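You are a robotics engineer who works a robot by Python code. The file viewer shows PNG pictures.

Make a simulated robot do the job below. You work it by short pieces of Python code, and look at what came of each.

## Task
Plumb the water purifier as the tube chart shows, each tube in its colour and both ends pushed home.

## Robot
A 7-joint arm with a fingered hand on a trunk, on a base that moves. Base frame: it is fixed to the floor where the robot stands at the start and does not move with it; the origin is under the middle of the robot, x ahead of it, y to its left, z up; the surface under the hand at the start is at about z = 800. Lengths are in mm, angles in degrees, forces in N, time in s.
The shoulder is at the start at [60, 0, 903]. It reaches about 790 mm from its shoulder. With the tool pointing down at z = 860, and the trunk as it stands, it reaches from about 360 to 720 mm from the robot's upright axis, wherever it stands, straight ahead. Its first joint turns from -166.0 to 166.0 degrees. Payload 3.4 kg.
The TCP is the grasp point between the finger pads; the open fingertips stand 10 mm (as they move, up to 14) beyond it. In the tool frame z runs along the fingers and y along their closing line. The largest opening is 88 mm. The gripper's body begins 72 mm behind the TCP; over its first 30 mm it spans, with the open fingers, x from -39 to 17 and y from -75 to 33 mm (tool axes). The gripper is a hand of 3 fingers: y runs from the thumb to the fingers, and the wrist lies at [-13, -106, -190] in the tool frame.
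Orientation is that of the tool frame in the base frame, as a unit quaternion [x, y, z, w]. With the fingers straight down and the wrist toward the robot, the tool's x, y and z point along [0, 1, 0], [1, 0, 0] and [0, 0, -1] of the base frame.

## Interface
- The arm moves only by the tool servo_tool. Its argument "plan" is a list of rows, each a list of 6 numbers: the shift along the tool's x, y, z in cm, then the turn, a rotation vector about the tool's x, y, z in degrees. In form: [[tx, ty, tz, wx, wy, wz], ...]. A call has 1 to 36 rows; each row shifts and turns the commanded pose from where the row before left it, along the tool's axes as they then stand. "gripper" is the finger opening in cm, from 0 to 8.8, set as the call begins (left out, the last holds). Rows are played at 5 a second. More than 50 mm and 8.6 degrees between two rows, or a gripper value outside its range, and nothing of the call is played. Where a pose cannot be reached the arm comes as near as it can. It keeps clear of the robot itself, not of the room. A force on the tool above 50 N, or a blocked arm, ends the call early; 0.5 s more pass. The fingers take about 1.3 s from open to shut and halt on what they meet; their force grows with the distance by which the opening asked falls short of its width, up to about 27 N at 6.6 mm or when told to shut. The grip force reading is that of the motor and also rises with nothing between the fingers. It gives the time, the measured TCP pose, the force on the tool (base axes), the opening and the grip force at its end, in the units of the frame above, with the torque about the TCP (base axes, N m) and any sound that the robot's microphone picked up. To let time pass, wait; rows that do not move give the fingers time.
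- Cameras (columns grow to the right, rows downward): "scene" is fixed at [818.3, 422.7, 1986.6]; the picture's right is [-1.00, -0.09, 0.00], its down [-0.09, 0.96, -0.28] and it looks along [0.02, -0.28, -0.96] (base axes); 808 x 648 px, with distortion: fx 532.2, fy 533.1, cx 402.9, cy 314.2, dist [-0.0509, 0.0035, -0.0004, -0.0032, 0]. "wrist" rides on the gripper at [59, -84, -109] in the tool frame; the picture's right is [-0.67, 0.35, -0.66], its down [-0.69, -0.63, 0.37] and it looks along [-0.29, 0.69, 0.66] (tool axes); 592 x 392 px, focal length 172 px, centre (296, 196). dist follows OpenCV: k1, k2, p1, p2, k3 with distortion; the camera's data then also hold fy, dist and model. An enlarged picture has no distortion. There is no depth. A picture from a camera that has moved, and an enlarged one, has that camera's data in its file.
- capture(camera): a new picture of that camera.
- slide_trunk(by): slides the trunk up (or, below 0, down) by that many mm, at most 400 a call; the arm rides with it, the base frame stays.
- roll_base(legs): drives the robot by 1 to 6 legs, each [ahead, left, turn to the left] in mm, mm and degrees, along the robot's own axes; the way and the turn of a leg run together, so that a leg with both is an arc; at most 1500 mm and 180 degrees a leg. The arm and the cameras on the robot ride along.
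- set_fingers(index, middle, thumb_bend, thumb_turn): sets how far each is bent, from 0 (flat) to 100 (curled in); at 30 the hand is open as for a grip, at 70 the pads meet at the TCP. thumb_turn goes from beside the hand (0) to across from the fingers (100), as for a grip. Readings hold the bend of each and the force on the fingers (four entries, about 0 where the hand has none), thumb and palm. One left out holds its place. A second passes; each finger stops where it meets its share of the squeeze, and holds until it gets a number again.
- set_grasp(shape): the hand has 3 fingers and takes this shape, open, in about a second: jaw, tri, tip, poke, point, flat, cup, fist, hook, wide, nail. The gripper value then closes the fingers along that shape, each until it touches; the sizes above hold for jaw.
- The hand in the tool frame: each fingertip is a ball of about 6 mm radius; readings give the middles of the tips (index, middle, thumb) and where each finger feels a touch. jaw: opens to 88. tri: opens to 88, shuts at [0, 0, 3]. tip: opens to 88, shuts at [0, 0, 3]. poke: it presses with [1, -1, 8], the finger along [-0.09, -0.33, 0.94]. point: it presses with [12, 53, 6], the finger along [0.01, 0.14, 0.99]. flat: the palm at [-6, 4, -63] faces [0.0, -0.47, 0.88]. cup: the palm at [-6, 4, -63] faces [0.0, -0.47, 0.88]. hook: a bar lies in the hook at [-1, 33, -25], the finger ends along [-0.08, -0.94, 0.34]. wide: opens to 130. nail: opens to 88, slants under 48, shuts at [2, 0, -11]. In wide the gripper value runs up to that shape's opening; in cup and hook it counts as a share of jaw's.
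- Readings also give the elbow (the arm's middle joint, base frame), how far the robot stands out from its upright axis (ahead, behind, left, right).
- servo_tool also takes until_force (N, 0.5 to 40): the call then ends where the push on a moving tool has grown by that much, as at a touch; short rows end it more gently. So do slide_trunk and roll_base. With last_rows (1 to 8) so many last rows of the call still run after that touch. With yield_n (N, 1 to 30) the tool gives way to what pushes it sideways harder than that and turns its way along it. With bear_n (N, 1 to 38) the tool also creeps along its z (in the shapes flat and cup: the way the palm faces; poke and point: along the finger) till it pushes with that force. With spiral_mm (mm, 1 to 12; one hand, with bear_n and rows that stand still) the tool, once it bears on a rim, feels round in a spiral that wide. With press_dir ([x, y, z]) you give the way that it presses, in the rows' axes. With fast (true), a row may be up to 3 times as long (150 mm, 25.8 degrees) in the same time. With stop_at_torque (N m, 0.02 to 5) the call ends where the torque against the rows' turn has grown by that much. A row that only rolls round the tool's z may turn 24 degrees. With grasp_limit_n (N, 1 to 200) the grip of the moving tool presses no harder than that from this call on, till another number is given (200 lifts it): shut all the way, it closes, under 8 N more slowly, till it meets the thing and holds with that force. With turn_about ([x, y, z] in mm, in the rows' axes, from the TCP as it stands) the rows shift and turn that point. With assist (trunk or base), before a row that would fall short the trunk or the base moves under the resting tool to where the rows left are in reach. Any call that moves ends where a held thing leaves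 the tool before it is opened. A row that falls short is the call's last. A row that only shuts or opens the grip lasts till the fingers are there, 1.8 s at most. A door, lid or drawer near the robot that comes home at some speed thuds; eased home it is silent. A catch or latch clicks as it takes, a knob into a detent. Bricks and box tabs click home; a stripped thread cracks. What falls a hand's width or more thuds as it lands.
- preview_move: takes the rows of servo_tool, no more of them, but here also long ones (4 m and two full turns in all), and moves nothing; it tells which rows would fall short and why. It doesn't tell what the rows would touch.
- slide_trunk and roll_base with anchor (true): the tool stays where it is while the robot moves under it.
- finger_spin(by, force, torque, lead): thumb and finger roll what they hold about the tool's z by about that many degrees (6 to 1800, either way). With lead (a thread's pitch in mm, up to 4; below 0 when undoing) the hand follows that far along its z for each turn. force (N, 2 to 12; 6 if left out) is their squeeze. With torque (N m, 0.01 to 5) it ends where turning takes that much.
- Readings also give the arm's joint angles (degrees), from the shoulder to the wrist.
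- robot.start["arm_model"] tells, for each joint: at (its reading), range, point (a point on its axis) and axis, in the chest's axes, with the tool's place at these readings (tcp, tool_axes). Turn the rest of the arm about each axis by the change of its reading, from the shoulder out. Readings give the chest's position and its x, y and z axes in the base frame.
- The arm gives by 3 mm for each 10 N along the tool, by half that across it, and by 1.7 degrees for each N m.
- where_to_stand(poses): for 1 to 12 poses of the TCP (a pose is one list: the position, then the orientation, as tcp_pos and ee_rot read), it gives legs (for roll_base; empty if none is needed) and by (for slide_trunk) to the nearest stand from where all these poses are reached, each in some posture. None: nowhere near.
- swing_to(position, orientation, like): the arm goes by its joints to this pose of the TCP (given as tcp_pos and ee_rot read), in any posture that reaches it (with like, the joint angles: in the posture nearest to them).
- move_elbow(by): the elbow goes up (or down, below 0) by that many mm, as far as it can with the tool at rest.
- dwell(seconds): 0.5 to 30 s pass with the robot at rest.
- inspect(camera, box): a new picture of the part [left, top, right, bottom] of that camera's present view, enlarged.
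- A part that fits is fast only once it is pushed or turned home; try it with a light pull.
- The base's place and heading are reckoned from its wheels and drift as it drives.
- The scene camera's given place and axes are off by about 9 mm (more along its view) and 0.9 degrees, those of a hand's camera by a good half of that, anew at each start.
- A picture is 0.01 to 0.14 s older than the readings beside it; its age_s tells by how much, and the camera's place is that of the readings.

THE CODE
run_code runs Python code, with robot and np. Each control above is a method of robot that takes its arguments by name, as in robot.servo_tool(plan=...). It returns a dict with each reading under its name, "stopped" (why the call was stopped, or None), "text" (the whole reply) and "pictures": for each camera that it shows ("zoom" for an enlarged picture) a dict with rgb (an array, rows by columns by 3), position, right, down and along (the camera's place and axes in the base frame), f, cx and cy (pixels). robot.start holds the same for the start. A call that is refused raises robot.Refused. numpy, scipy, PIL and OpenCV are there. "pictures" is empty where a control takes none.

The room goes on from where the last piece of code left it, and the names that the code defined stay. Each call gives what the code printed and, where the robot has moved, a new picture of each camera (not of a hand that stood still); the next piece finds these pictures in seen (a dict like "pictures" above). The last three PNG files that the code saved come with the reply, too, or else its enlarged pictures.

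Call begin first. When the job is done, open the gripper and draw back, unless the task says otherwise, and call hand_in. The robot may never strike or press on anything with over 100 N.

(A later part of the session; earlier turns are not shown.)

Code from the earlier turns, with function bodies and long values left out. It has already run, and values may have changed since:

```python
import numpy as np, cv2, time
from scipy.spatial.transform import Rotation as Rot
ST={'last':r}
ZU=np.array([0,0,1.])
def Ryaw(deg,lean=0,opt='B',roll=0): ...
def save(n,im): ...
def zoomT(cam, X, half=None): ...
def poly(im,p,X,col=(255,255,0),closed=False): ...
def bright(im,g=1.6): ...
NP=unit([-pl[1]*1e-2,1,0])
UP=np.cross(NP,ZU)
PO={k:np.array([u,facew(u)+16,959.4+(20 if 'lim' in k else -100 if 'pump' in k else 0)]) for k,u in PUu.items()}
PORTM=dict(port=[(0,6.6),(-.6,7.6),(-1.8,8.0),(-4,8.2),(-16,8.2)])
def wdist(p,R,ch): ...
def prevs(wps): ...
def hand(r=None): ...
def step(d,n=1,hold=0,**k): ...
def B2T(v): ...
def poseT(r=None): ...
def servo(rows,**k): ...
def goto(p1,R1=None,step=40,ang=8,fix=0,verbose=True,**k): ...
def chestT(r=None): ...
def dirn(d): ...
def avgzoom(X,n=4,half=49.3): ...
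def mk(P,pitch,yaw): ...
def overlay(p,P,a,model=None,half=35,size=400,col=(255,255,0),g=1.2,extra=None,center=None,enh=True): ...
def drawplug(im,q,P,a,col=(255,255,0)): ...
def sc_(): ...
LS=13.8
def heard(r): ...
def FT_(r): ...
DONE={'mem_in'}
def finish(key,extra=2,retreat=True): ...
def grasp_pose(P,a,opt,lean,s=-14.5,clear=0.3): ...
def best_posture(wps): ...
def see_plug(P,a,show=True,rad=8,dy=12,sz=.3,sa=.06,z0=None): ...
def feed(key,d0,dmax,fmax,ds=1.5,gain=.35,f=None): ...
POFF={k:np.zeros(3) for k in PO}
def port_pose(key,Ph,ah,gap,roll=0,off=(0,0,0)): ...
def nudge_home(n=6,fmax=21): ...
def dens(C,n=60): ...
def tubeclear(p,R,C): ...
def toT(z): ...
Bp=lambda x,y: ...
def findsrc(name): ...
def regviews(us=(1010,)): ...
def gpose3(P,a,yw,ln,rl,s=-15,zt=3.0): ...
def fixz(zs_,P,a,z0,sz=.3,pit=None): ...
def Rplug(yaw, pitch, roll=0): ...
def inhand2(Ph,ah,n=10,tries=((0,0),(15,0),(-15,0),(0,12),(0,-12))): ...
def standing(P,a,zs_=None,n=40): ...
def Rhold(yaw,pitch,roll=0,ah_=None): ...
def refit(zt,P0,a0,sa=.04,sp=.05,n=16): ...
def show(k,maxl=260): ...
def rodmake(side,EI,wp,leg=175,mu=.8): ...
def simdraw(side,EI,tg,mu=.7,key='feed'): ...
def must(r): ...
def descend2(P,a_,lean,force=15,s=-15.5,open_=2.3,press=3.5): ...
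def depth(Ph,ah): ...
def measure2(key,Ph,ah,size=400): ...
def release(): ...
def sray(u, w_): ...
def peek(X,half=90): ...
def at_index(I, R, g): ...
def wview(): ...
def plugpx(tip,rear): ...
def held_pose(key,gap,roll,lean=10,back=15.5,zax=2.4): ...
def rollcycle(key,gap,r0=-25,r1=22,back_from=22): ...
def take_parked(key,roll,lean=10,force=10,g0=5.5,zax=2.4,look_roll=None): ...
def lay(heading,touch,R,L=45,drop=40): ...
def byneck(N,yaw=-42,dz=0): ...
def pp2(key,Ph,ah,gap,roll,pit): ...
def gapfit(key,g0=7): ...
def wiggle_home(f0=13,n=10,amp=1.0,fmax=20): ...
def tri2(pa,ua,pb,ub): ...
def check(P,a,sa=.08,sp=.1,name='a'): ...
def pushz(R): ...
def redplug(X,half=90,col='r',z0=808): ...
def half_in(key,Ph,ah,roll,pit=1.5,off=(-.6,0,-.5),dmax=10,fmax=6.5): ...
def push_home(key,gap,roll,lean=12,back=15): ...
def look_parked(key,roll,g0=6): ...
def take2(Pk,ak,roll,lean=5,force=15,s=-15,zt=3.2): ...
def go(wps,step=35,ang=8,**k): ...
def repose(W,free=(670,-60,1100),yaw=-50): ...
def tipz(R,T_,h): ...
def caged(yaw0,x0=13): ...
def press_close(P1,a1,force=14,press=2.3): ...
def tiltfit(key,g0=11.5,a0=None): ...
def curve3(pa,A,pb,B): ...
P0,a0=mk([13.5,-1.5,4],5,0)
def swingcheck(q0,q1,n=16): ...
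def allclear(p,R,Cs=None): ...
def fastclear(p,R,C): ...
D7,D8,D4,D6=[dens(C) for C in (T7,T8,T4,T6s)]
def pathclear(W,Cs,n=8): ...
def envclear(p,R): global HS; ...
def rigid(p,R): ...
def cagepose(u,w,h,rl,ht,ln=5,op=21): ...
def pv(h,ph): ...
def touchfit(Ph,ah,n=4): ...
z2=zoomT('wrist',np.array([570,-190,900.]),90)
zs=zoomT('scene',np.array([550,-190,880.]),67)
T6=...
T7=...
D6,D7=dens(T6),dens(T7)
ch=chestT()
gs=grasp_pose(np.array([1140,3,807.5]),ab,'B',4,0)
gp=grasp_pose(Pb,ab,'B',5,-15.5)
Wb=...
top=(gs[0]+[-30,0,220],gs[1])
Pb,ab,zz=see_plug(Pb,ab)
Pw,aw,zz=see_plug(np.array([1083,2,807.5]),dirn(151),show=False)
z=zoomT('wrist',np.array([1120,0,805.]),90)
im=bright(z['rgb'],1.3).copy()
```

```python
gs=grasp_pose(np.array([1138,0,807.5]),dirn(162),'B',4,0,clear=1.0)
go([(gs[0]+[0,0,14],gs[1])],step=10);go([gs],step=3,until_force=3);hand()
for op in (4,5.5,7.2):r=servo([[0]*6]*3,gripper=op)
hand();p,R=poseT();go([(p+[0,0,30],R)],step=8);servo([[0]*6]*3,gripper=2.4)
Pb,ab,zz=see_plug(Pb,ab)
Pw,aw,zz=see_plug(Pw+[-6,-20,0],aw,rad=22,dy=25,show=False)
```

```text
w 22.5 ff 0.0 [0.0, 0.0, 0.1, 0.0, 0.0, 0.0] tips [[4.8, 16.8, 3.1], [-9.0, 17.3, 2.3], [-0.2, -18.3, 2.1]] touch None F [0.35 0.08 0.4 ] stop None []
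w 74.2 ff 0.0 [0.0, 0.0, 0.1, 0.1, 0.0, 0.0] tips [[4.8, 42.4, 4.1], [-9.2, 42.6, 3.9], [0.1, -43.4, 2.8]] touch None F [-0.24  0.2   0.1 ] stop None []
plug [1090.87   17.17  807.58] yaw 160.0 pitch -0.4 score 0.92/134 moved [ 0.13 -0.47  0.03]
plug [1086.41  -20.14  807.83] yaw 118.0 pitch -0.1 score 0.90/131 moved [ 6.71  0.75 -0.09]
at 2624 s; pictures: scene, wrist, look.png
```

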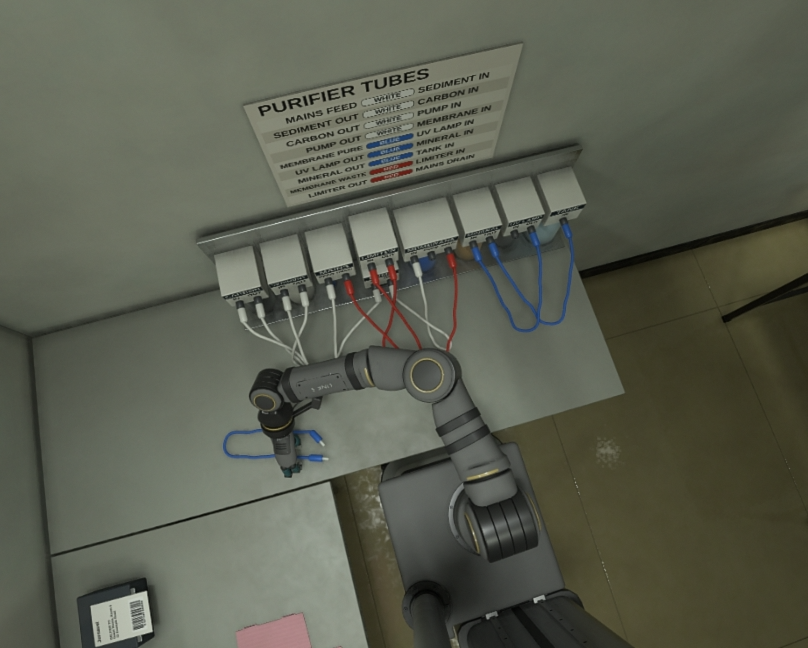

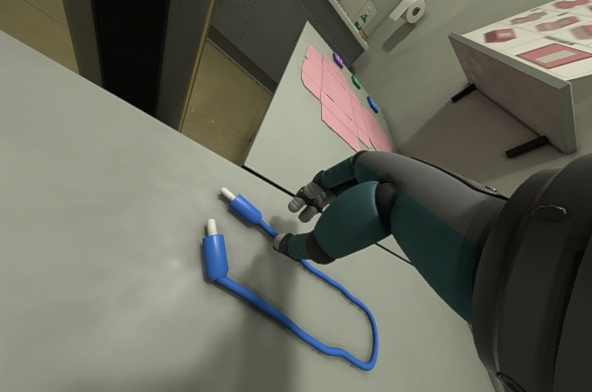

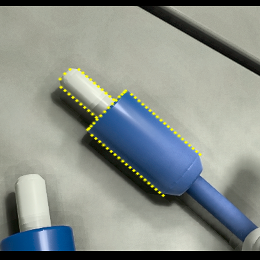

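```python
g=grasp_pose(Pb,ab,'B',5,-15.5);goto(g[0]+[0,0,28]-ab*8,g[1],fix=1,verbose=False)
Pb,ab,zz=see_plug(Pb,ab)
descend2(Pb,ab,5,force=15,s=-15.0,open_=2.3,press=2.2)
p,R=poseT();Ph,ah=check(p+R@P0,R@a0)
```

```text
plug [1090.41   17.86  807.74] yaw 159.9 pitch -0.4 score 0.85/154 moved [-0.46  0.69  0.15]
down at [ 0.38 -0.52 -1.4 ] [ 1.06 -0.3   2.8 ] [0.0, 0.0, 0.0, 0.0, 1.9, 0.0] [None, None, [-2.3, -21.3, 9.4]]
w 10.2 ff 15.1 [9.2, 5.1, 0.0, 0.0, 14.1, 0.0] tips [[4.5, 11.1, 3.2], [-9.7, 11.1, 3.0], [0.9, -10.9, 2.3]] touch [[4.0, 7.6, 3.5], [-9.9, 7.1, 2.7], [-0.5, -6.9, 2.6]] F [0.22 0.56 0.4 ] stop None []
refit P [13.83  0.34  3.86] pitch 5.0 yaw 3.4 tip [27.55  1.15  5.07] y0 0.1 score 0.87
depth [-0.2, -1.2, 0.4] touch dz [0.3, -0.3, 0.3]
at 2631 s; pictures: scene, wrist, look.png, a.png
```

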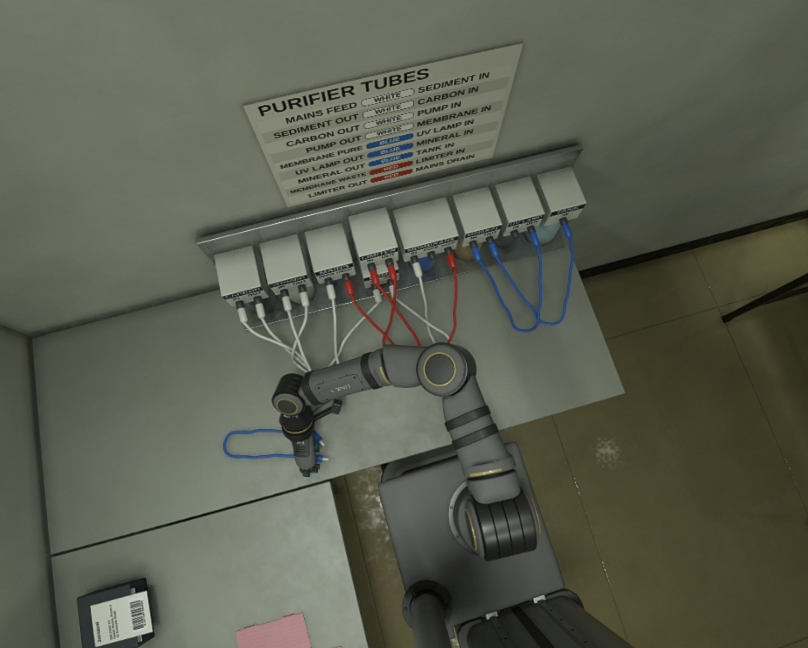

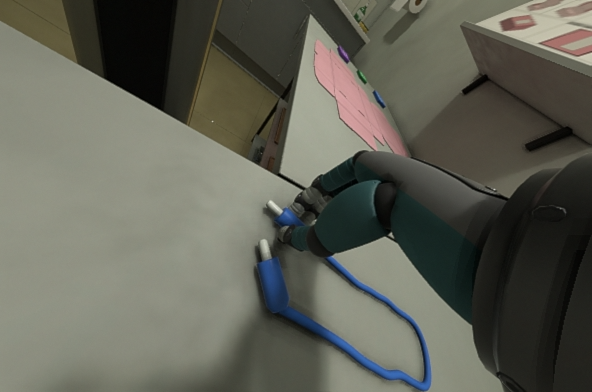

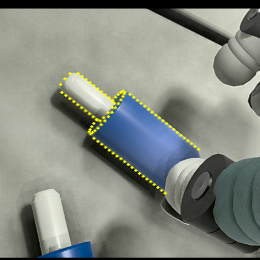

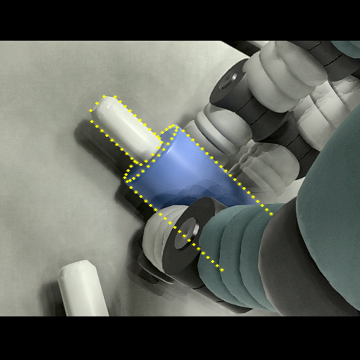

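```python
p,R=poseT();go([(p+[-3,0,8],R)],step=4)
Wb1=[(np.array([1000,18,822.]),Ryaw(170,4)),(np.array([860,20,824.]),Ryaw(176,4)),(np.array([760,18,826.]),Ryaw(180,4))]
for a1,b1 in zip([(p,R)]+Wb1,Wb1):print(b1[0].round(),pathclear([a1,b1],(D8,D4),8),round(wdist(*b1,ch)))
go(Wb1,step=18,ang=4);hand();print(ST['last']['joint angles'],B2T(ST['last']['elbow']))
p,R=poseT();Ph,ah=check(p+R@Ph,R@ah)
```

```text
[1000.   18.  822.] [(113.6, 17), (173.8, 17)] 385
[860.  20. 824.] [(49.5, 17), (89.6, 17)] 329
[760.  18. 826.] [(35.6, 13), (77.2, 17)] 319
w 9.6 ff 15.0 [8.8, 5.3, 0.0, 0.0, 14.1, 0.0] tips [[4.2, 10.5, 3.7], [-8.8, 11.8, 2.6], [-1.0, -11.7, 2.8]] touch [[3.1, 7.3, 1.9], [-8.8, 6.8, 2.3], [-1.0, -7.8, 3.5]] F [-0.58  0.98 -0.3 ] stop None []
[63.1, 66.5, 62.8, 126.9, 123.1, -81.8, 46.6] [ 587.54   76.33 1189.8 ]
refit P [13.31 -1.15  3.89] pitch 3.0 yaw -1.0 tip [27.08 -1.39  4.62] y0 -0.4 score 0.87
depth [-0.3, 0.1, 0.3] touch dz [-1.8, -0.3, 0.7]
at 2638 s; pictures: scene, wrist, a.png
```

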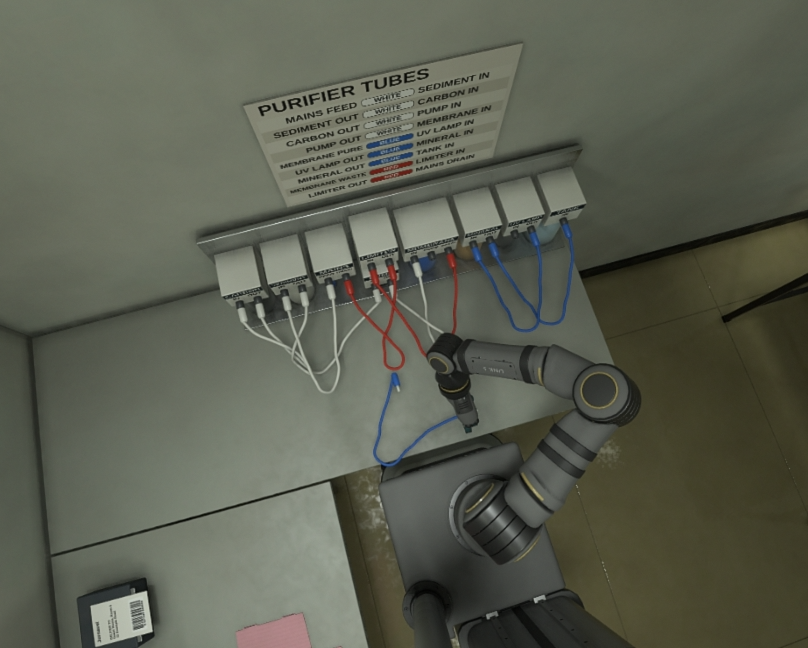

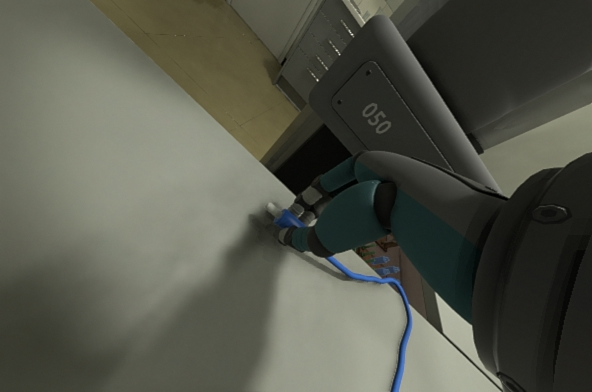

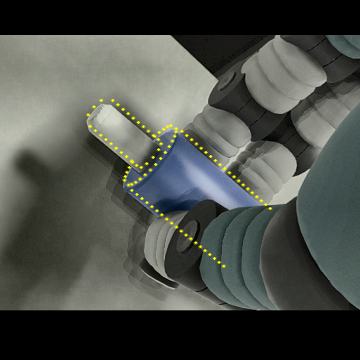

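```python
Wb2=[(np.array([660,5,826.]),Ryaw(190,4)),(np.array([600,-20,835.]),Ryaw(212,4))]
Wb3=[(np.array([590,-70,900.]),Ryaw(240,4)),(np.array([578,-140,960.]),Ryaw(262,4)),(np.array([558,-225,980.]),Ryaw(269,4)),port_pose('uv_in',Ph,ah,9,2)]
p,R=poseT()
for a1,b1 in zip([(p,R)]+Wb2+Wb3,Wb2+Wb3):print(b1[0].round(),pathclear([a1,b1],(D6,D7,D8,D4),8),round(wdist(*b1,ch)))
print(prevs(Wb2+Wb3))
go(Wb2,step=18,ang=4);hand()
```

```text
[660.   5. 826.] [(73.3, 17), (83.9, 17), (38.0, 13), (78.2, 13)] 338
[600. -20. 835.] [(62.7, 8), (56.4, 17), (67.0, 14), (89.7, 14)] 345
[590. -70. 900.] [(48.6, 6), (56.4, 17), (82.0, 16), (112.0, 14)] 335
[ 578. -140.  960.] [(49.1, 0), (59.5, 0), (96.6, 17), (137.0, 13)] 367
[ 558. -225.  980.] [(36.3, 0), (37.3, 6), (116.7, 8), (157.5, 17)] 445
[ 553. -262.  963.] [(14.1, 0), (25.0, 6), (102.4, 13), (163.3, 14)] 481
every row is in reach
w 9.5 ff 15.5 [9.3, 5.4, 0.1, 0.0, 14.7, 0.0] tips [[4.2, 10.5, 3.7], [-10.0, 10.4, 3.4], [0.2, -12.3, 3.2]] touch [[5.1, 6.8, 2.5], [-9.4, 6.9, 3.3], [0.8, -8.4, 3.3]] F [ 0.36 -1.    0.5 ] stop None []
at 2641 s; pictures: scene, wrist
```

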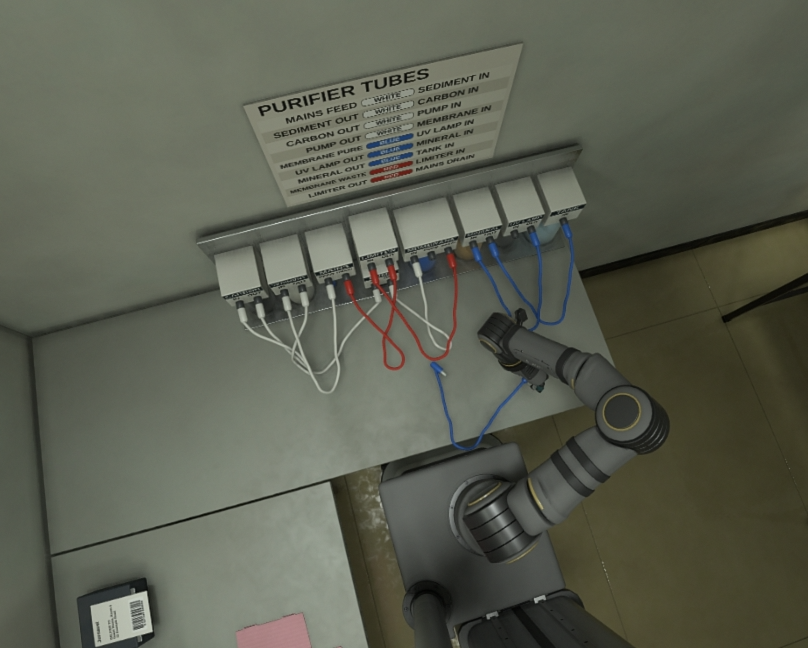

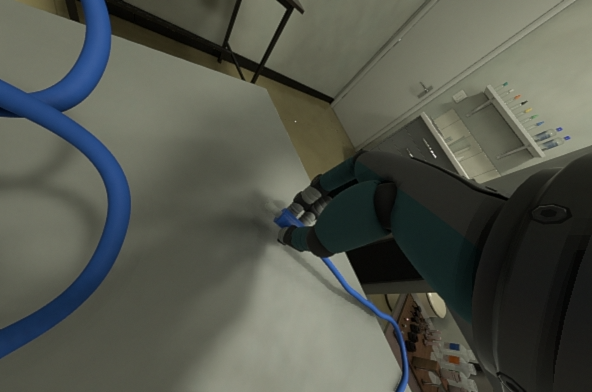

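```python
go(Wb3[:2],step=18,ang=5);hand()
p,R=poseT();Ph,ah=check(p+R@Ph,R@ah)
```

```text
w 9.3 ff 14.8 [7.8, 5.5, 0.0, 0.0, 13.2, 0.0] tips [[5.7, 11.7, 3.6], [-9.9, 11.0, 2.9], [-0.1, -10.6, 3.3]] touch [[5.3, 7.1, 3.3], [-9.6, 7.7, 3.4], [-0.1, -8.4, 2.7]] F [ 0.11 -0.26 -0.7 ] stop None []
refit P [13.81  0.15  4.16] pitch 1.9 yaw 1.3 tip [27.6   0.47  4.61] y0 0.4 score 0.86
depth [0.3, 0.5, 0.4] touch dz [-0.3, 0.5, -0.6]
at 2646 s; pictures: scene, wrist, a.png
```

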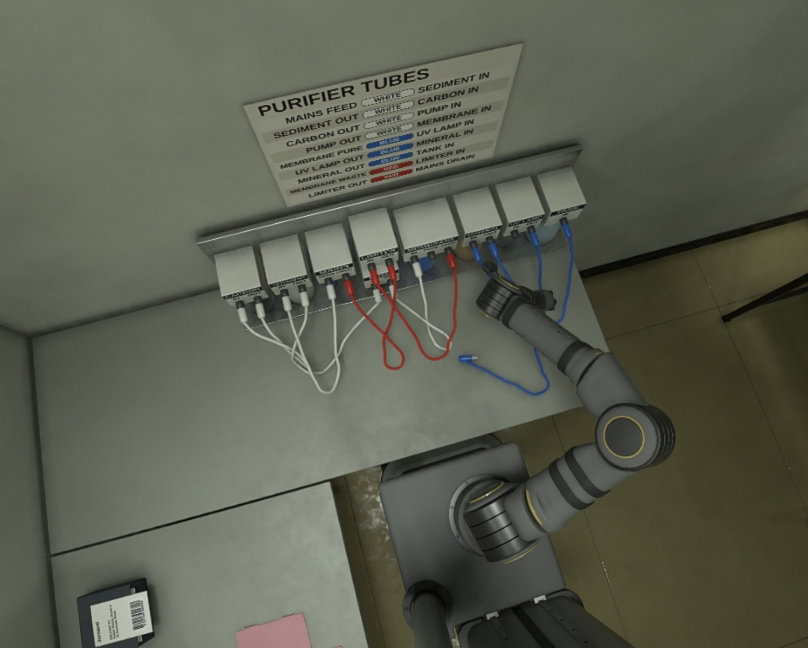

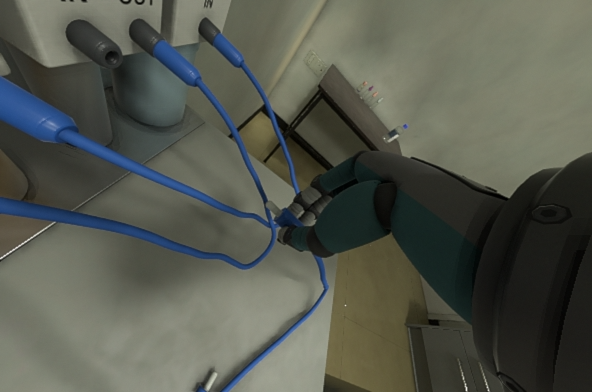

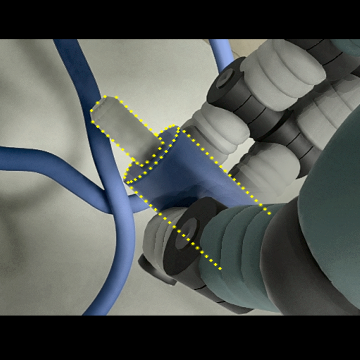

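```python
key='uv_in';roll=2
go([Wb3[2],port_pose(key,Ph,ah,10,roll)],step=14,ang=5);hand()
Ph,ah,im=measure2(key,Ph,ah);save('a',im)
```

```text
w 9.2 ff 15.4 [8.1, 5.7, 0.0, 0.0, 13.8, 0.0] tips [[6.4, 10.1, 2.9], [-9.3, 10.9, 2.7], [-0.9, -11.8, 2.8]] touch [[6.0, 5.9, 2.0], [-9.9, 8.2, 2.6], [-1.3, -8.5, 2.4]] F [0.56 0.32 0.  ] stop None []
refit P [13.7  -0.74  4.13] pitch 0.5 yaw -1.4 tip [27.5  -1.07  4.26] y0 -0.7 score 0.78
port [ 0.16 -0.5  -0.2 ] (42, 44) | tip-port u 1.2 gap 10.5 z 0.1 axis [ 0.03 -1.    0.02] depth [1.2, 1.2, 1.2]
at 2649 s; pictures: scene, wrist, a.png
```

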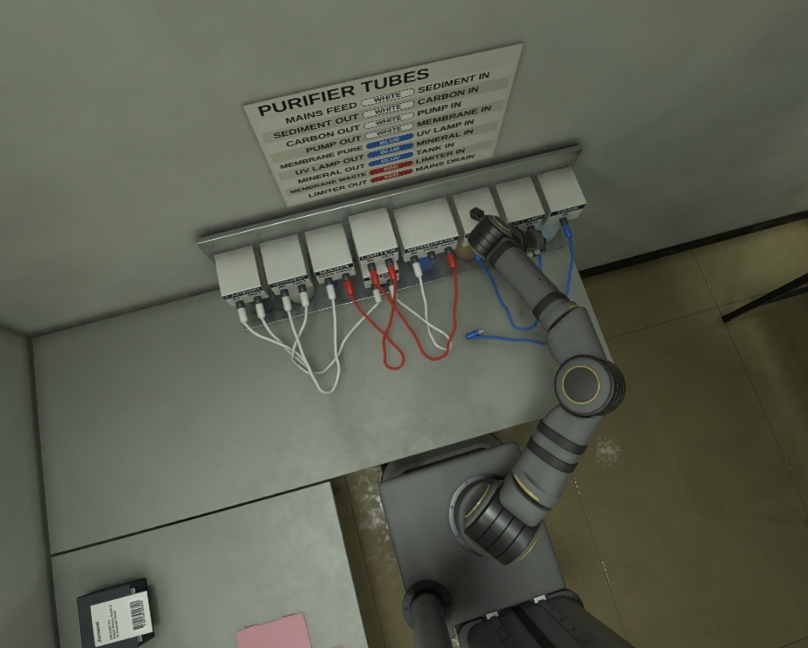

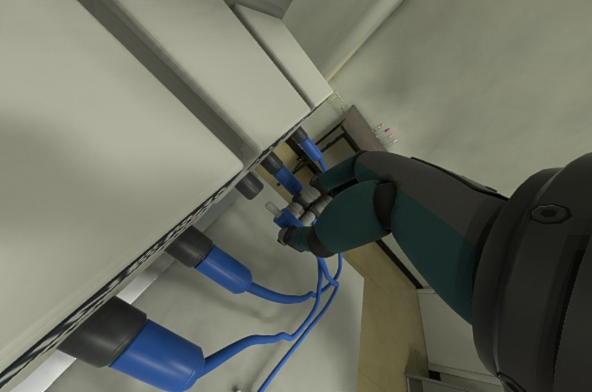

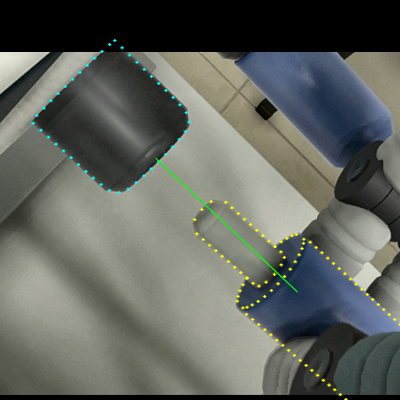

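```python
x=pp2(key,Ph,ah,5,roll,2);must(goto(*x,step=4,verbose=False,fix=1))
Ph,ah,im=measure2(key,Ph,ah);save('a',im);t=touchfit(Ph,ah,3)
```

```text
refit P [13.88  0.89  4.45] pitch 1.2 yaw 2.9 tip [27.66  1.58  4.74] y0 -0.2 score 0.85
port [-0.42 -1.4   0.07] (31, 40) | tip-port u -2.2 gap 6.0 z -0.4 axis [-0.1  -0.99  0.03] depth [1.4, 1.3, 1.5]
touch [[5.0, 7.4, 2.8], [-9.0, 7.0, 3.3], [-0.1, -8.0, 3.4]]
axis at touches [[5.0, 0.4, 4.3], [-9.0, -0.3, 4.0], [-0.1, 0.2, 4.2]]
at 2653 s; pictures: scene, wrist, a.png
```

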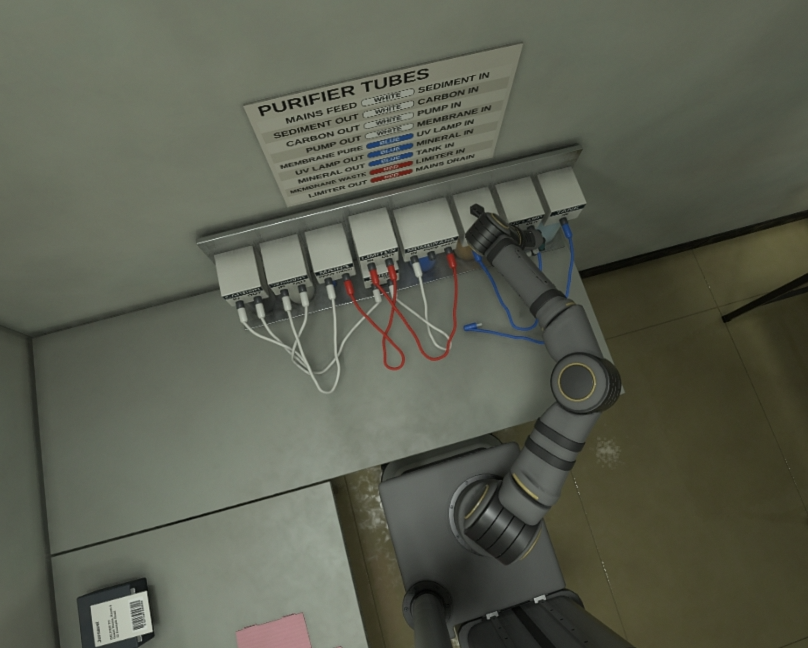

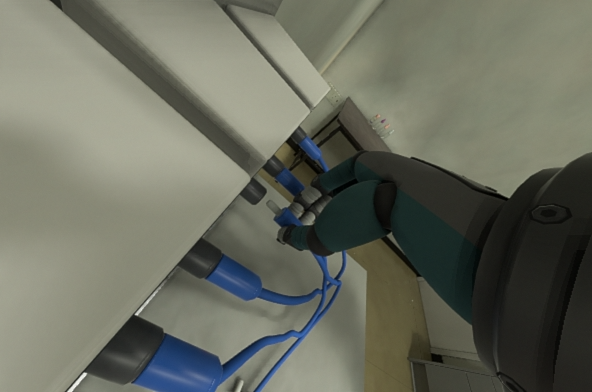

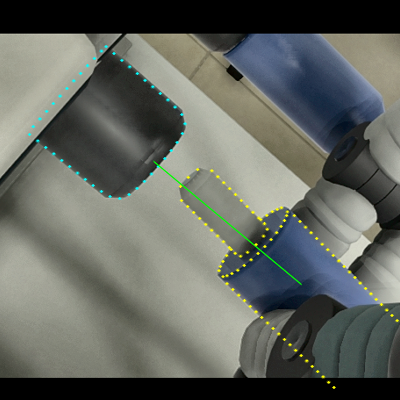

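```python
def tipalign(key,Ph,ah,gap,roll,pit,frac=.5,off=(0,0,0)):
    p,R=poseT();pt,Rt=pp2(key,Ph,ah,gap,roll,pit);tip=pt+Rt@(Ph+ah*LS)+np.array(off)
    R2=R@Rot.from_rotvec(Rot.from_matrix(R.T@Rt).as_rotvec()*frac).as_matrix()
    must(goto(tip-R2@(Ph+ah*LS),R2,step=3,verbose=False,fix=1))
tipalign(key,Ph,ah,3.5,roll,2,.5)
Ph,ah,im=measure2(key,Ph,ah);save('a',im);t=touchfit(Ph,ah,2)
```

```text
refit P [13.82  0.91  4.46] pitch 1.3 yaw 2.8 tip [27.6   1.59  4.76] y0 0.8 score 0.86
port [-0.46 -1.7   0.13] (39, 52) | tip-port u 0.4 gap 3.8 z 0.1 axis [-0.04 -1.    0.04] depth [1.4, 0.7, 0.4]
touch [[4.2, 7.0, 2.8], [-8.8, 7.2, 3.4], [-0.8, -8.4, 2.9]]
axis at touches [[4.2, 0.4, 4.2], [-8.8, -0.2, 4.0], [-0.8, 0.2, 4.1]]
at 2656 s; pictures: scene, wrist, a.png
```

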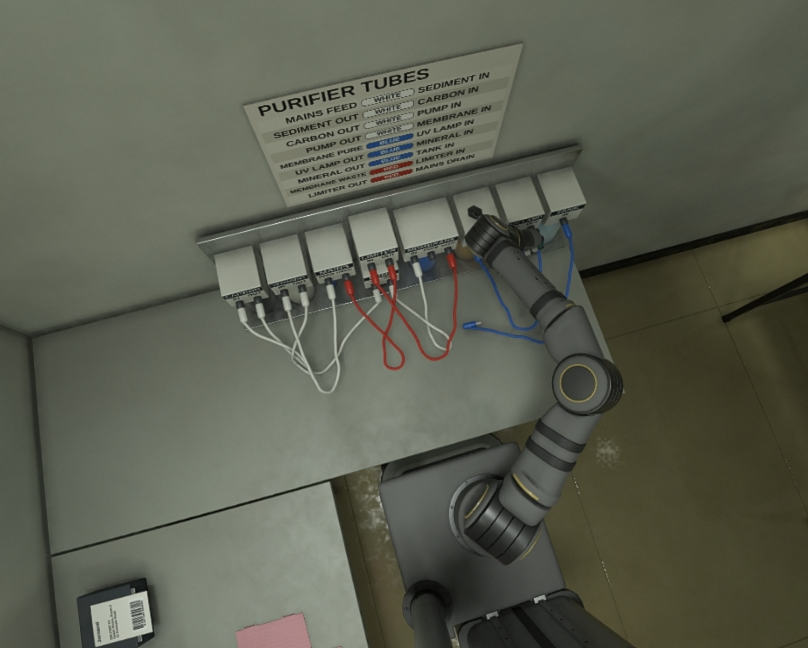

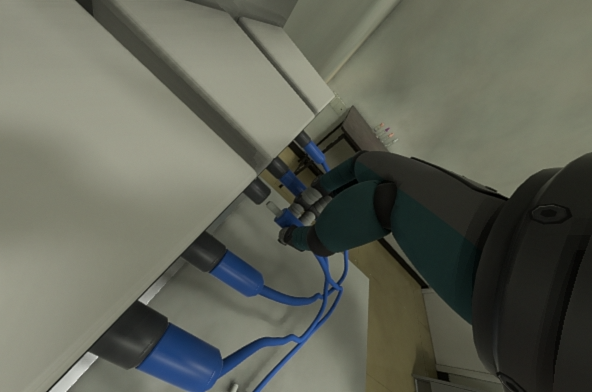

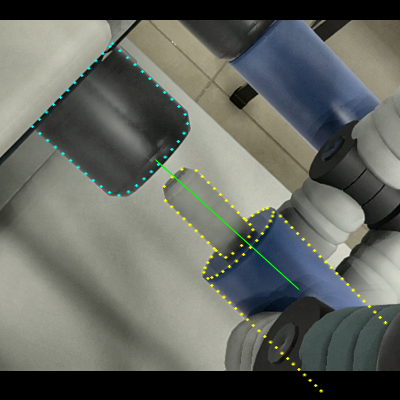

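```python
tipalign(key,Ph,ah,2,roll,2,0.0,off=(-.6,0,-.5))
d,snap,f=feed(key,-2,12,7,ds=2.2);hand()
save('a',peek(PO[key]+NP*10,40))
```

```text
0.2:0(-0,-0) 2.4:0(0,-0) 4.6:2(-0,-0) 6.8:4(-0,-0) 9.0:5(-1,-0) 11.2:6(-1,-1) 13.4:9(0,-1) lat [-0.25 -0.12]
w 9.1 ff 15.6 [8.5, 5.5, 0.0, 0.0, 14.4, 0.0] tips [[4.1, 9.4, 3.2], [-10.3, 11.5, 3.2], [-1.1, -11.4, 3.3]] touch [[5.0, 7.3, 3.5], [-9.3, 7.1, 2.8], [-0.8, -7.2, 2.2]] F [-0.1   7.89 -1.  ] stop None []
at 2664 s; pictures: scene, wrist, a.png
```

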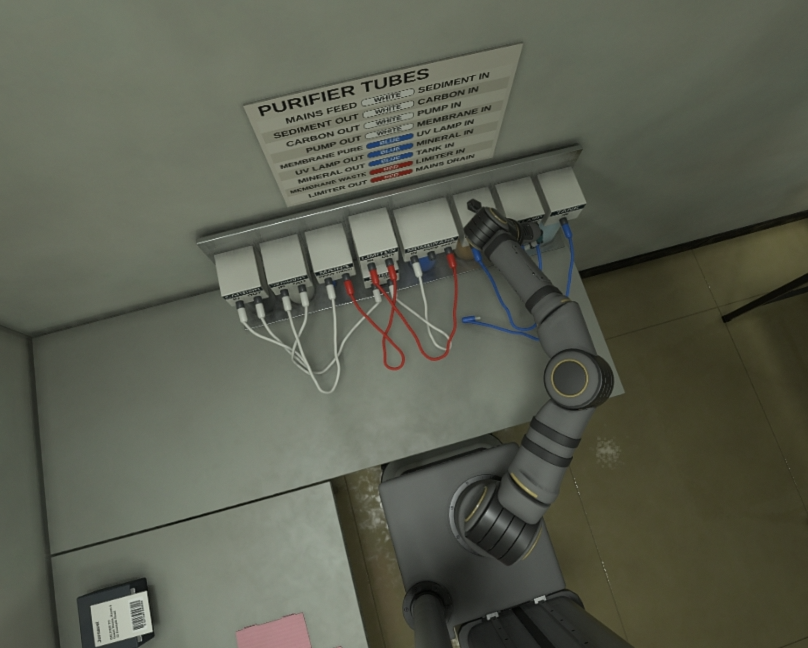

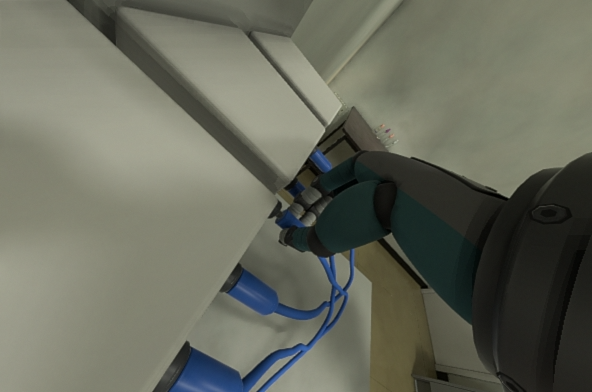

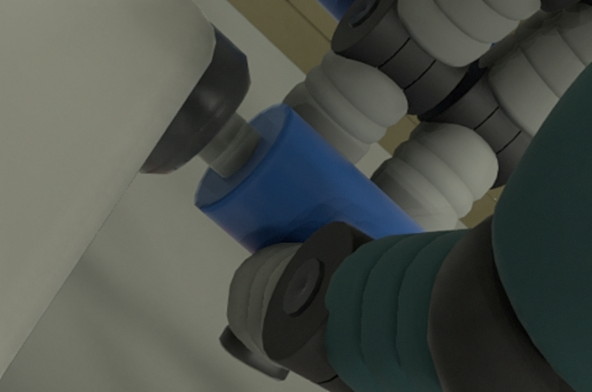

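```python
ok=push_home(key,5.5,roll);print(ok,len(DONE))
```

```text
w 8.1 ff 25.6 [15.3, 7.1, 0.0, 0.0, 22.4, 0.0] tips [[-0.3, 11.5, 2.3], [-10.1, 10.3, 3.2], [-1.4, -9.8, 1.4]] touch [[1.7, 8.0, 1.6], [-10.0, 6.6, 0.6], [-0.9, -7.4, 1.0]] F [ 2.49 -1.85 -0.4 ] stop None []
push [ 3.15  0.23 -0.19] [] []
   0 [ 3.93  1.84 -3.38] [] [ 5.1 -9.1 -0.7]
   1 [ 6.03  8.04 -3.11] [] [ 4.  -9.1 -1.1]
   2 [ 8.23 11.74 -2.63] [] [ 3.4 -8.6 -1.1]
   3 [ 7.54 12.33 -2.85] [] [ 1.3 -9.9 -5.3]
   4 [ 6.46 12.76 -4.  ] [] [ 1.3 -9.9 -4.7]
   5 [ 8.25 16.95 -6.64] [] [ 1.3 -9.9 -6.3]
   6 [ 9.51 19.04 -4.96] [] [ 2.1 -9.9 -6.3]
   7 [ 8.35 19.75 -3.28] [] [ 1.9 -9.5 -6.3]
   8 [ 6.72 20.08 -4.45] [] [ 1.4 -9.2 -5.7]
   9 [ 7.65 20.33 -7.48] [] [ 1.4 -9.2 -5.7]
w 6.1 ff 24.6 [16.3, 7.6, 0.0, 0.1, 20.7, 0.0] tips [[1.4, 3.3, 1.2], [-9.2, 7.8, 1.7], [-5.7, -4.9, 0.4]] touch [[3.1, 4.9, -1.7], [-8.8, 7.0, -1.5], [-5.2, -4.3, -4.7]] F [ 7.17 20.82 -6.7 ] stop None []
snap False
False 16
at 2681 s; pictures: scene, wrist, a.png, b.png
```

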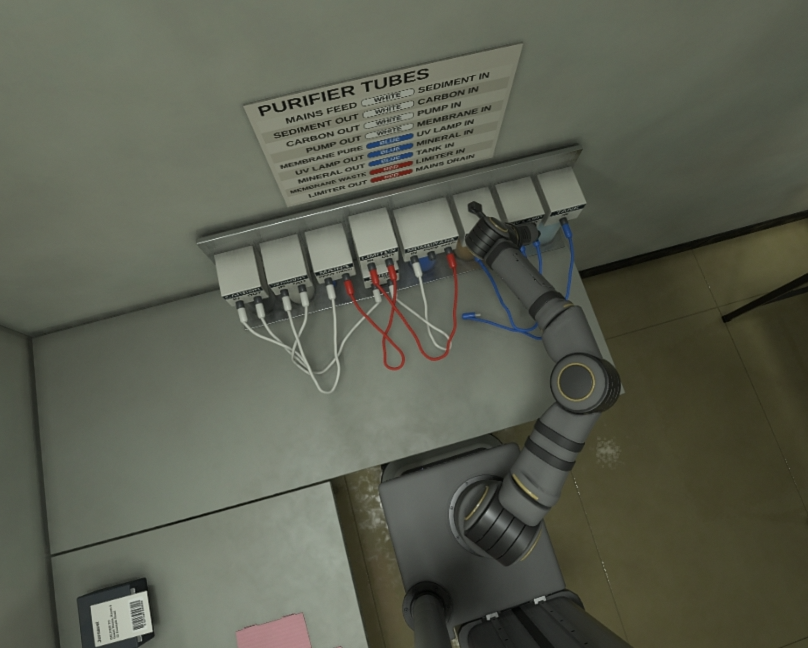

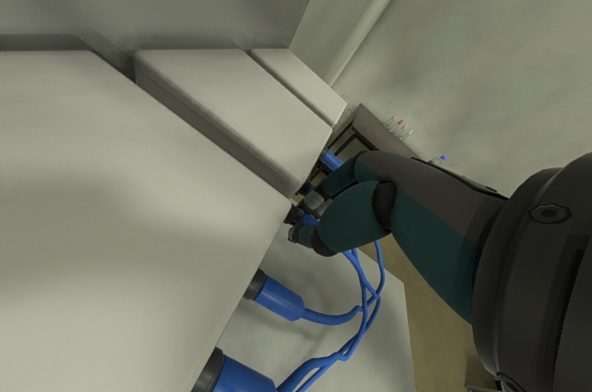

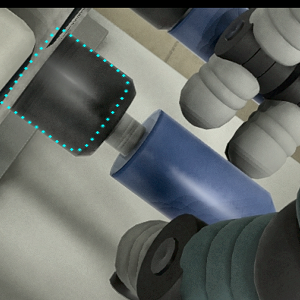

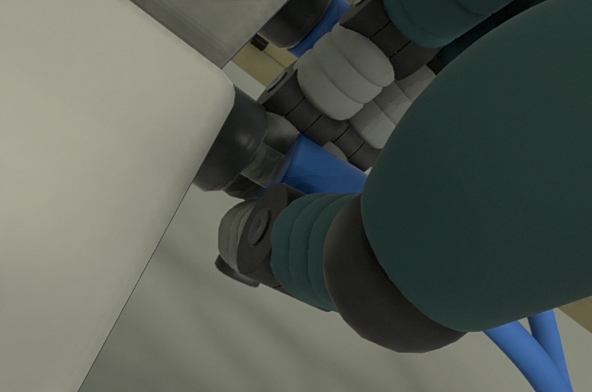

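```python
print(POFF[key])
for i in range(6):
    f=FT_(ST['last'])
    if f[1]<4:break
    r=step(NP*min(3,max(.8,(f[1]-2)*.25))+UP*f[0]*.08+ZU*f[2]*.08,1,2);print(FT_(r))
r=servo([[0]*6]*4,gripper=2.3);hand()
r=step(NP*5+ZU*3,2,2,until_force=4);print(FT_(r))
POFF[key]=np.array([-.3,-1.3,0.])
z=avgzoom(PO[key]+NP*10,2)[0];save('a',overlay(z,PO[key]+POFF[key],NP,PORTM,half=30,size=500,col=(0,255,255),center=PO[key]+NP*12)[0])
```

```text
[-0.15 -1.92 -0.1 ]
[ 6.98 16.61 -4.5 ]
[ 4.16  8.86 -3.91]
[ 1.69  3.36 -3.4 ]
w 21.9 ff 0.2 [0.1, 3.5, 0.0, 0.1, 0.1, 0.0] tips [[4.9, 16.7, 3.6], [-8.0, 16.6, 2.7], [-1.2, -17.2, 1.7]] touch [None, [-8.7, 38.6, -8.9], None] F [3.8  1.18 0.1 ] stop None []
[ 2.93 -0.62  0.09]
at 2687 s; pictures: scene, wrist, a.png
```

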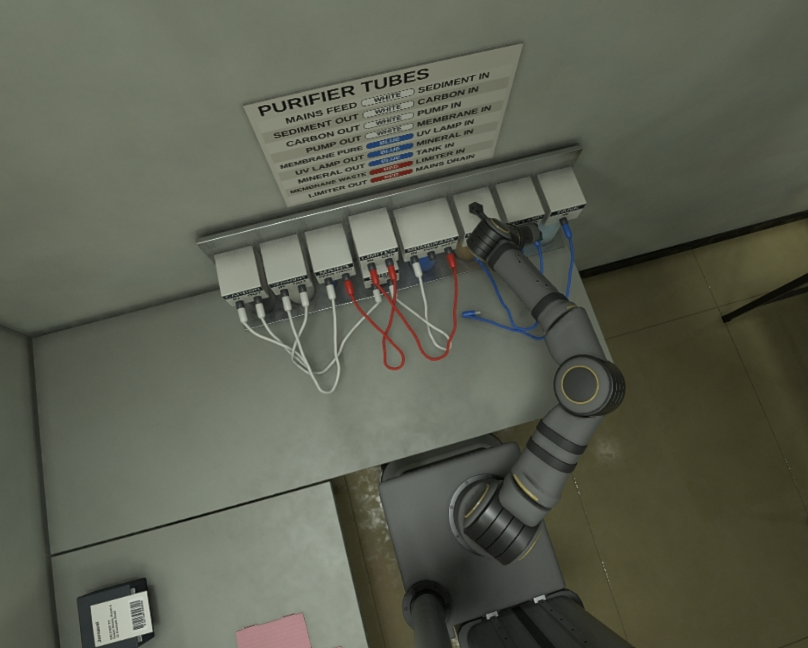

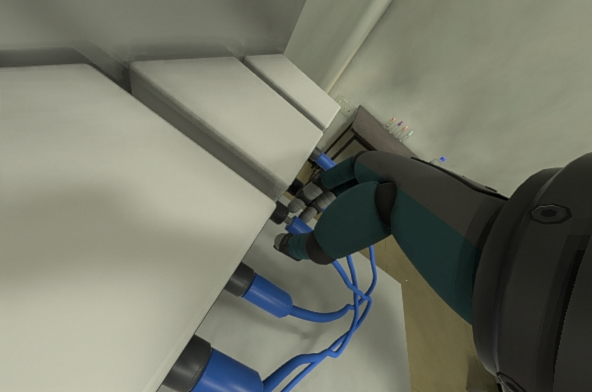

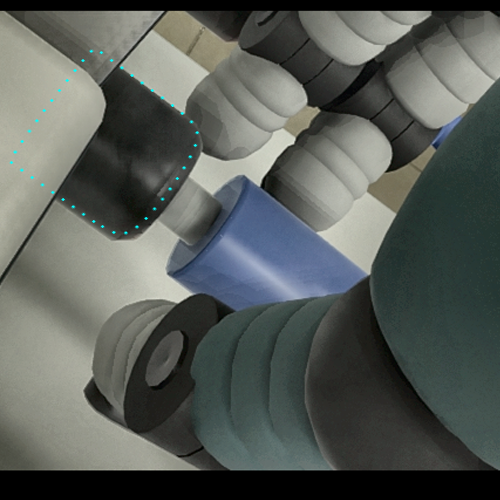

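```python
roll=6
def regrip_pose(key,gap,roll,lean=12,back=15,zax=2.7):
    Pd,ad=mk([back*np.cos(np.radians(lean)),-.3,zax+back*np.sin(np.radians(lean))],lean,0)
    return port_pose(key,Pd,ad,gap-LS,roll),Pd,ad
g,Pd,ad=regrip_pose(key,5.7,roll);print(poseT()[0],g[0])
step(UP*1.5+ZU*2,1,1,gripper=2.0)
must(goto(*g,step=2,ang=2,until_force=4,verbose=False));must(goto(*g,step=2,ang=2,verbose=True));hand()
p,R=poseT();z=avgzoom(PO[key]+NP*10,2)[0];X=PO[key]+POFF[key]
save('a',overlay(z,X,NP,PORTM,half=30,size=500,col=(0,255,255),center=PO[key]+NP*12,extra=lambda im,q:drawplug(im,q,X+NP*5.7,-NP))[0])
g_,im,z=gapfit(key,6);print(Pd,ad)
```

```text
[ 555.47 -289.81  963.  ] [ 553.21 -278.15  962.06]
goto [ 552.87 -277.88  962.12] err [-0.34  0.27  0.06] 0.5 deg stop None F [-0.    0.54  0.9 ] q [55.5, 58.3, 62.6, 86.6, 80.1, -77.6, -55.5] elb [ 619.   62. 1227.]
w 21.0 ff 0.0 [0.1, 0.1, 0.0, 0.0, 0.1, 0.0] tips [[4.9, 16.4, 3.0], [-8.7, 15.8, 2.9], [-0.4, -16.5, 2.0]] touch None F [-0.    0.54  0.9 ] stop None []
u 0.4 gap 6.4 z -1.4 [-0.04 -1.    0.05] 0.67 in hand [13.82 -1.48  6.99] [0.99 0.02 0.16]
[14.67 -0.3   5.82] [0.98 0.   0.21]
at 2691 s; pictures: scene, wrist, a.png
```

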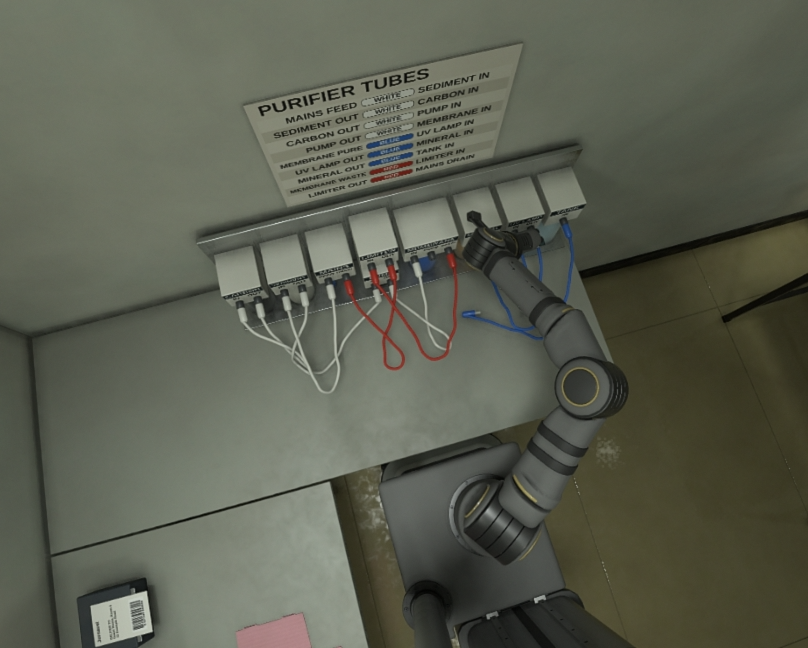

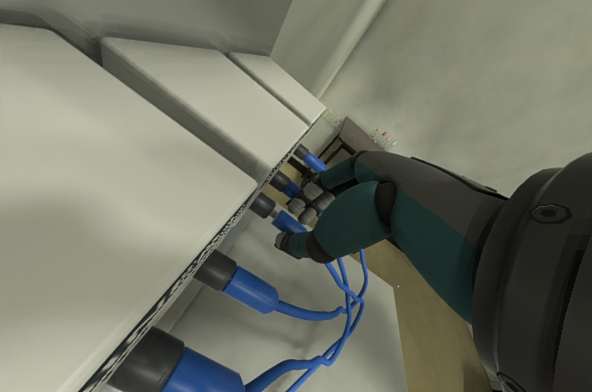

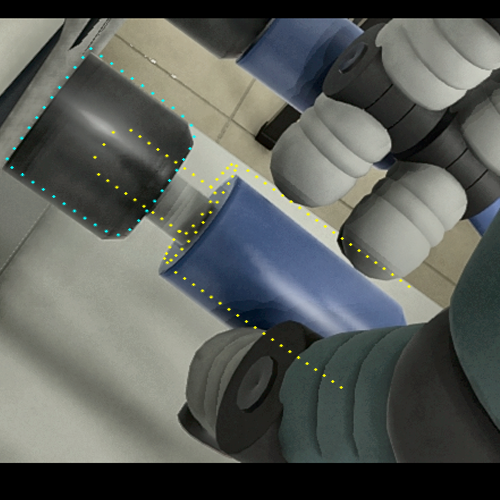

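```python
p,R=poseT();step(R@np.array([-.5,-.6,.5]),1,1)
r=servo([[0]*6]*3,gripper=0,grasp_limit_n=25);hand();f=FT_(r)
if np.hypot(f[0],f[2])>1.2:r=step(UP*f[0]*.3+ZU*f[2]*.3,1,2);print(FT_(r))
t=np.array(ST['last']['touch']);tips=np.array(ST['last']['fingertips']);print('touch dz',t[:,2]-tips[:,2])
```

```text
w 8.0 ff 24.9 [14.0, 8.2, 0.0, 0.0, 23.8, 0.0] tips [[2.8, 8.6, 2.0], [-10.9, 7.2, 2.6], [-0.2, -11.9, 1.3]] touch [[3.5, 5.9, 2.8], [-10.0, 4.9, 2.0], [-0.2, -8.7, 1.9]] F [ 1.93 -1.09  0.1 ] stop None []
touch dz [ 0.8 -0.6  0.6]
at 2693 s; pictures: scene, wrist
```

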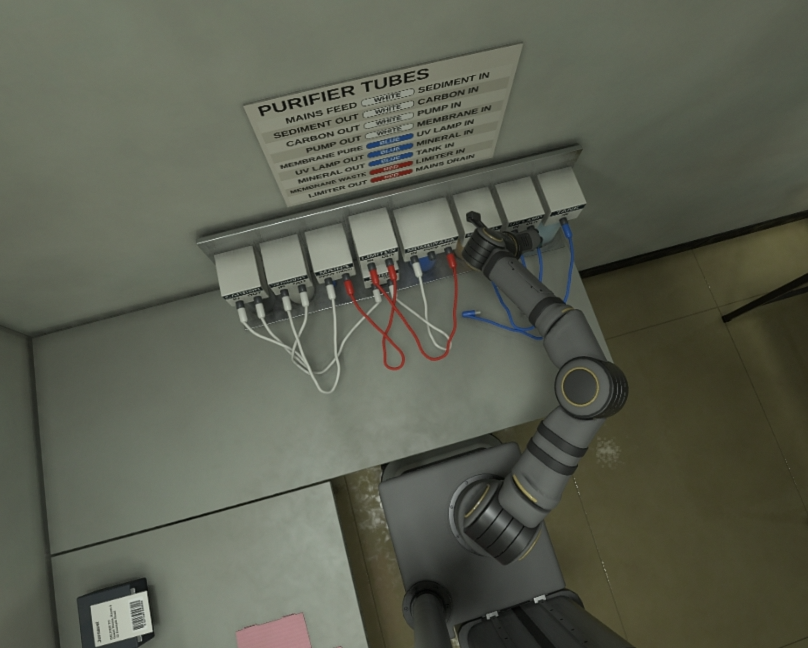

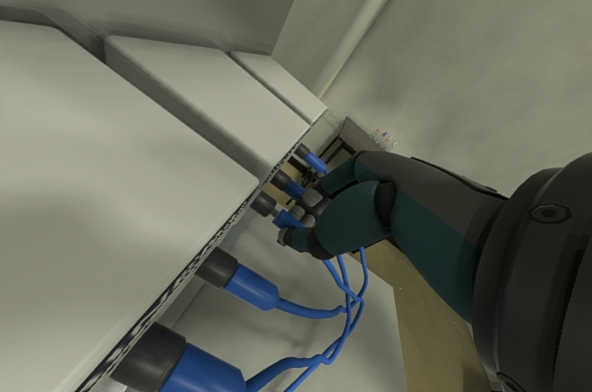

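```python
def push2(n=14,fmax=19):
    f=FT_(ST['last']);seq=[UP,ZU,-UP,-ZU];last=np.zeros(3)
    for i in range(n):
        lat=(UP*f[0]+ZU*f[2]);nn=np.linalg.norm(lat);c=lat*max(0,nn-.7)/max(nn,1e-6)*.25;c*=min(1,.8/max(np.linalg.norm(c),1e-6))
        off=seq[i%4]*.7 if f[1]>11 else np.zeros(3)
        r=step(-NP*np.clip((fmax-f[1])*.35,0,1.8)+c+off-last,1,2);last=off;f=FT_(r);t=r.get('touch');tips=np.array(r['fingertips'])
        dz=[None if x is None else round(x[2]-y[2],1) for x,y in zip(t or [None]*3,tips)]
        print(i,f.round(1),heard(r),r['gripper_width'],dz,tips[:,0])
        if any('snap' in x for x in heard(r)):step(-last,1,1);return True
        if all(x is not None for x in dz) and np.mean(dz)<-2.8:break
    step(-last,1,1);return False
sn=push2();print(sn)
ok=finish(key,extra=2) if sn else False
save('b',peek(PO[key]+NP*10,60));print(ok,len(DONE))
```

```text
0 [1.3 2.8 0.6] [] 7.5 [np.float64(-0.1), np.float64(-0.9), np.float64(-1.1)] [  4.2 -10.9  -0.7]
1 [0.7 5.9 0.2] [] 7.5 [np.float64(0.5), np.float64(-0.4), np.float64(-0.1)] [  4.2 -10.9  -0.7]
2 [0.1 7.8 0.6] [] 8.0 [np.float64(0.1), np.float64(-0.8), np.float64(-0.3)] [  2.9 -10.9  -2. ]
3 [-0.3  8.7  0.6] [] 8.0 [np.float64(-0.2), np.float64(-1.1), np.float64(0.0)] [  2.9 -10.9  -2. ]
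4 [ 0.2 10.7  0.8] [] 8.1 [np.float64(-0.3), np.float64(-0.7), np.float64(0.2)] [  2.9 -10.2  -3.3]
5 [-0.3 14.8  1.9] [] 8.3 [np.float64(1.6), np.float64(-1.7), np.float64(0.4)] [ 6.1 -5.5 -2.2]
6 [ 0.4 15.2  2. ] [] 8.3 [np.float64(-0.4), np.float64(-1.1), np.float64(-0.1)] [ 2.4 -6.9 -3. ]
7 [ 0.5 10.1  1.5] ['heard: snap'] 8.3 [np.float64(2.1), np.float64(-1.7), np.float64(0.4)] [ 3.3 -7.3 -0.9]
True
press/pull [13.1, 16.5, '|', 3.8, 2.5, 2.4, 3.6, 0.6, -4.0, -4.2, '|', -1.2] FAST []
True 17
at 2716 s; pictures: scene, wrist, b.png
```

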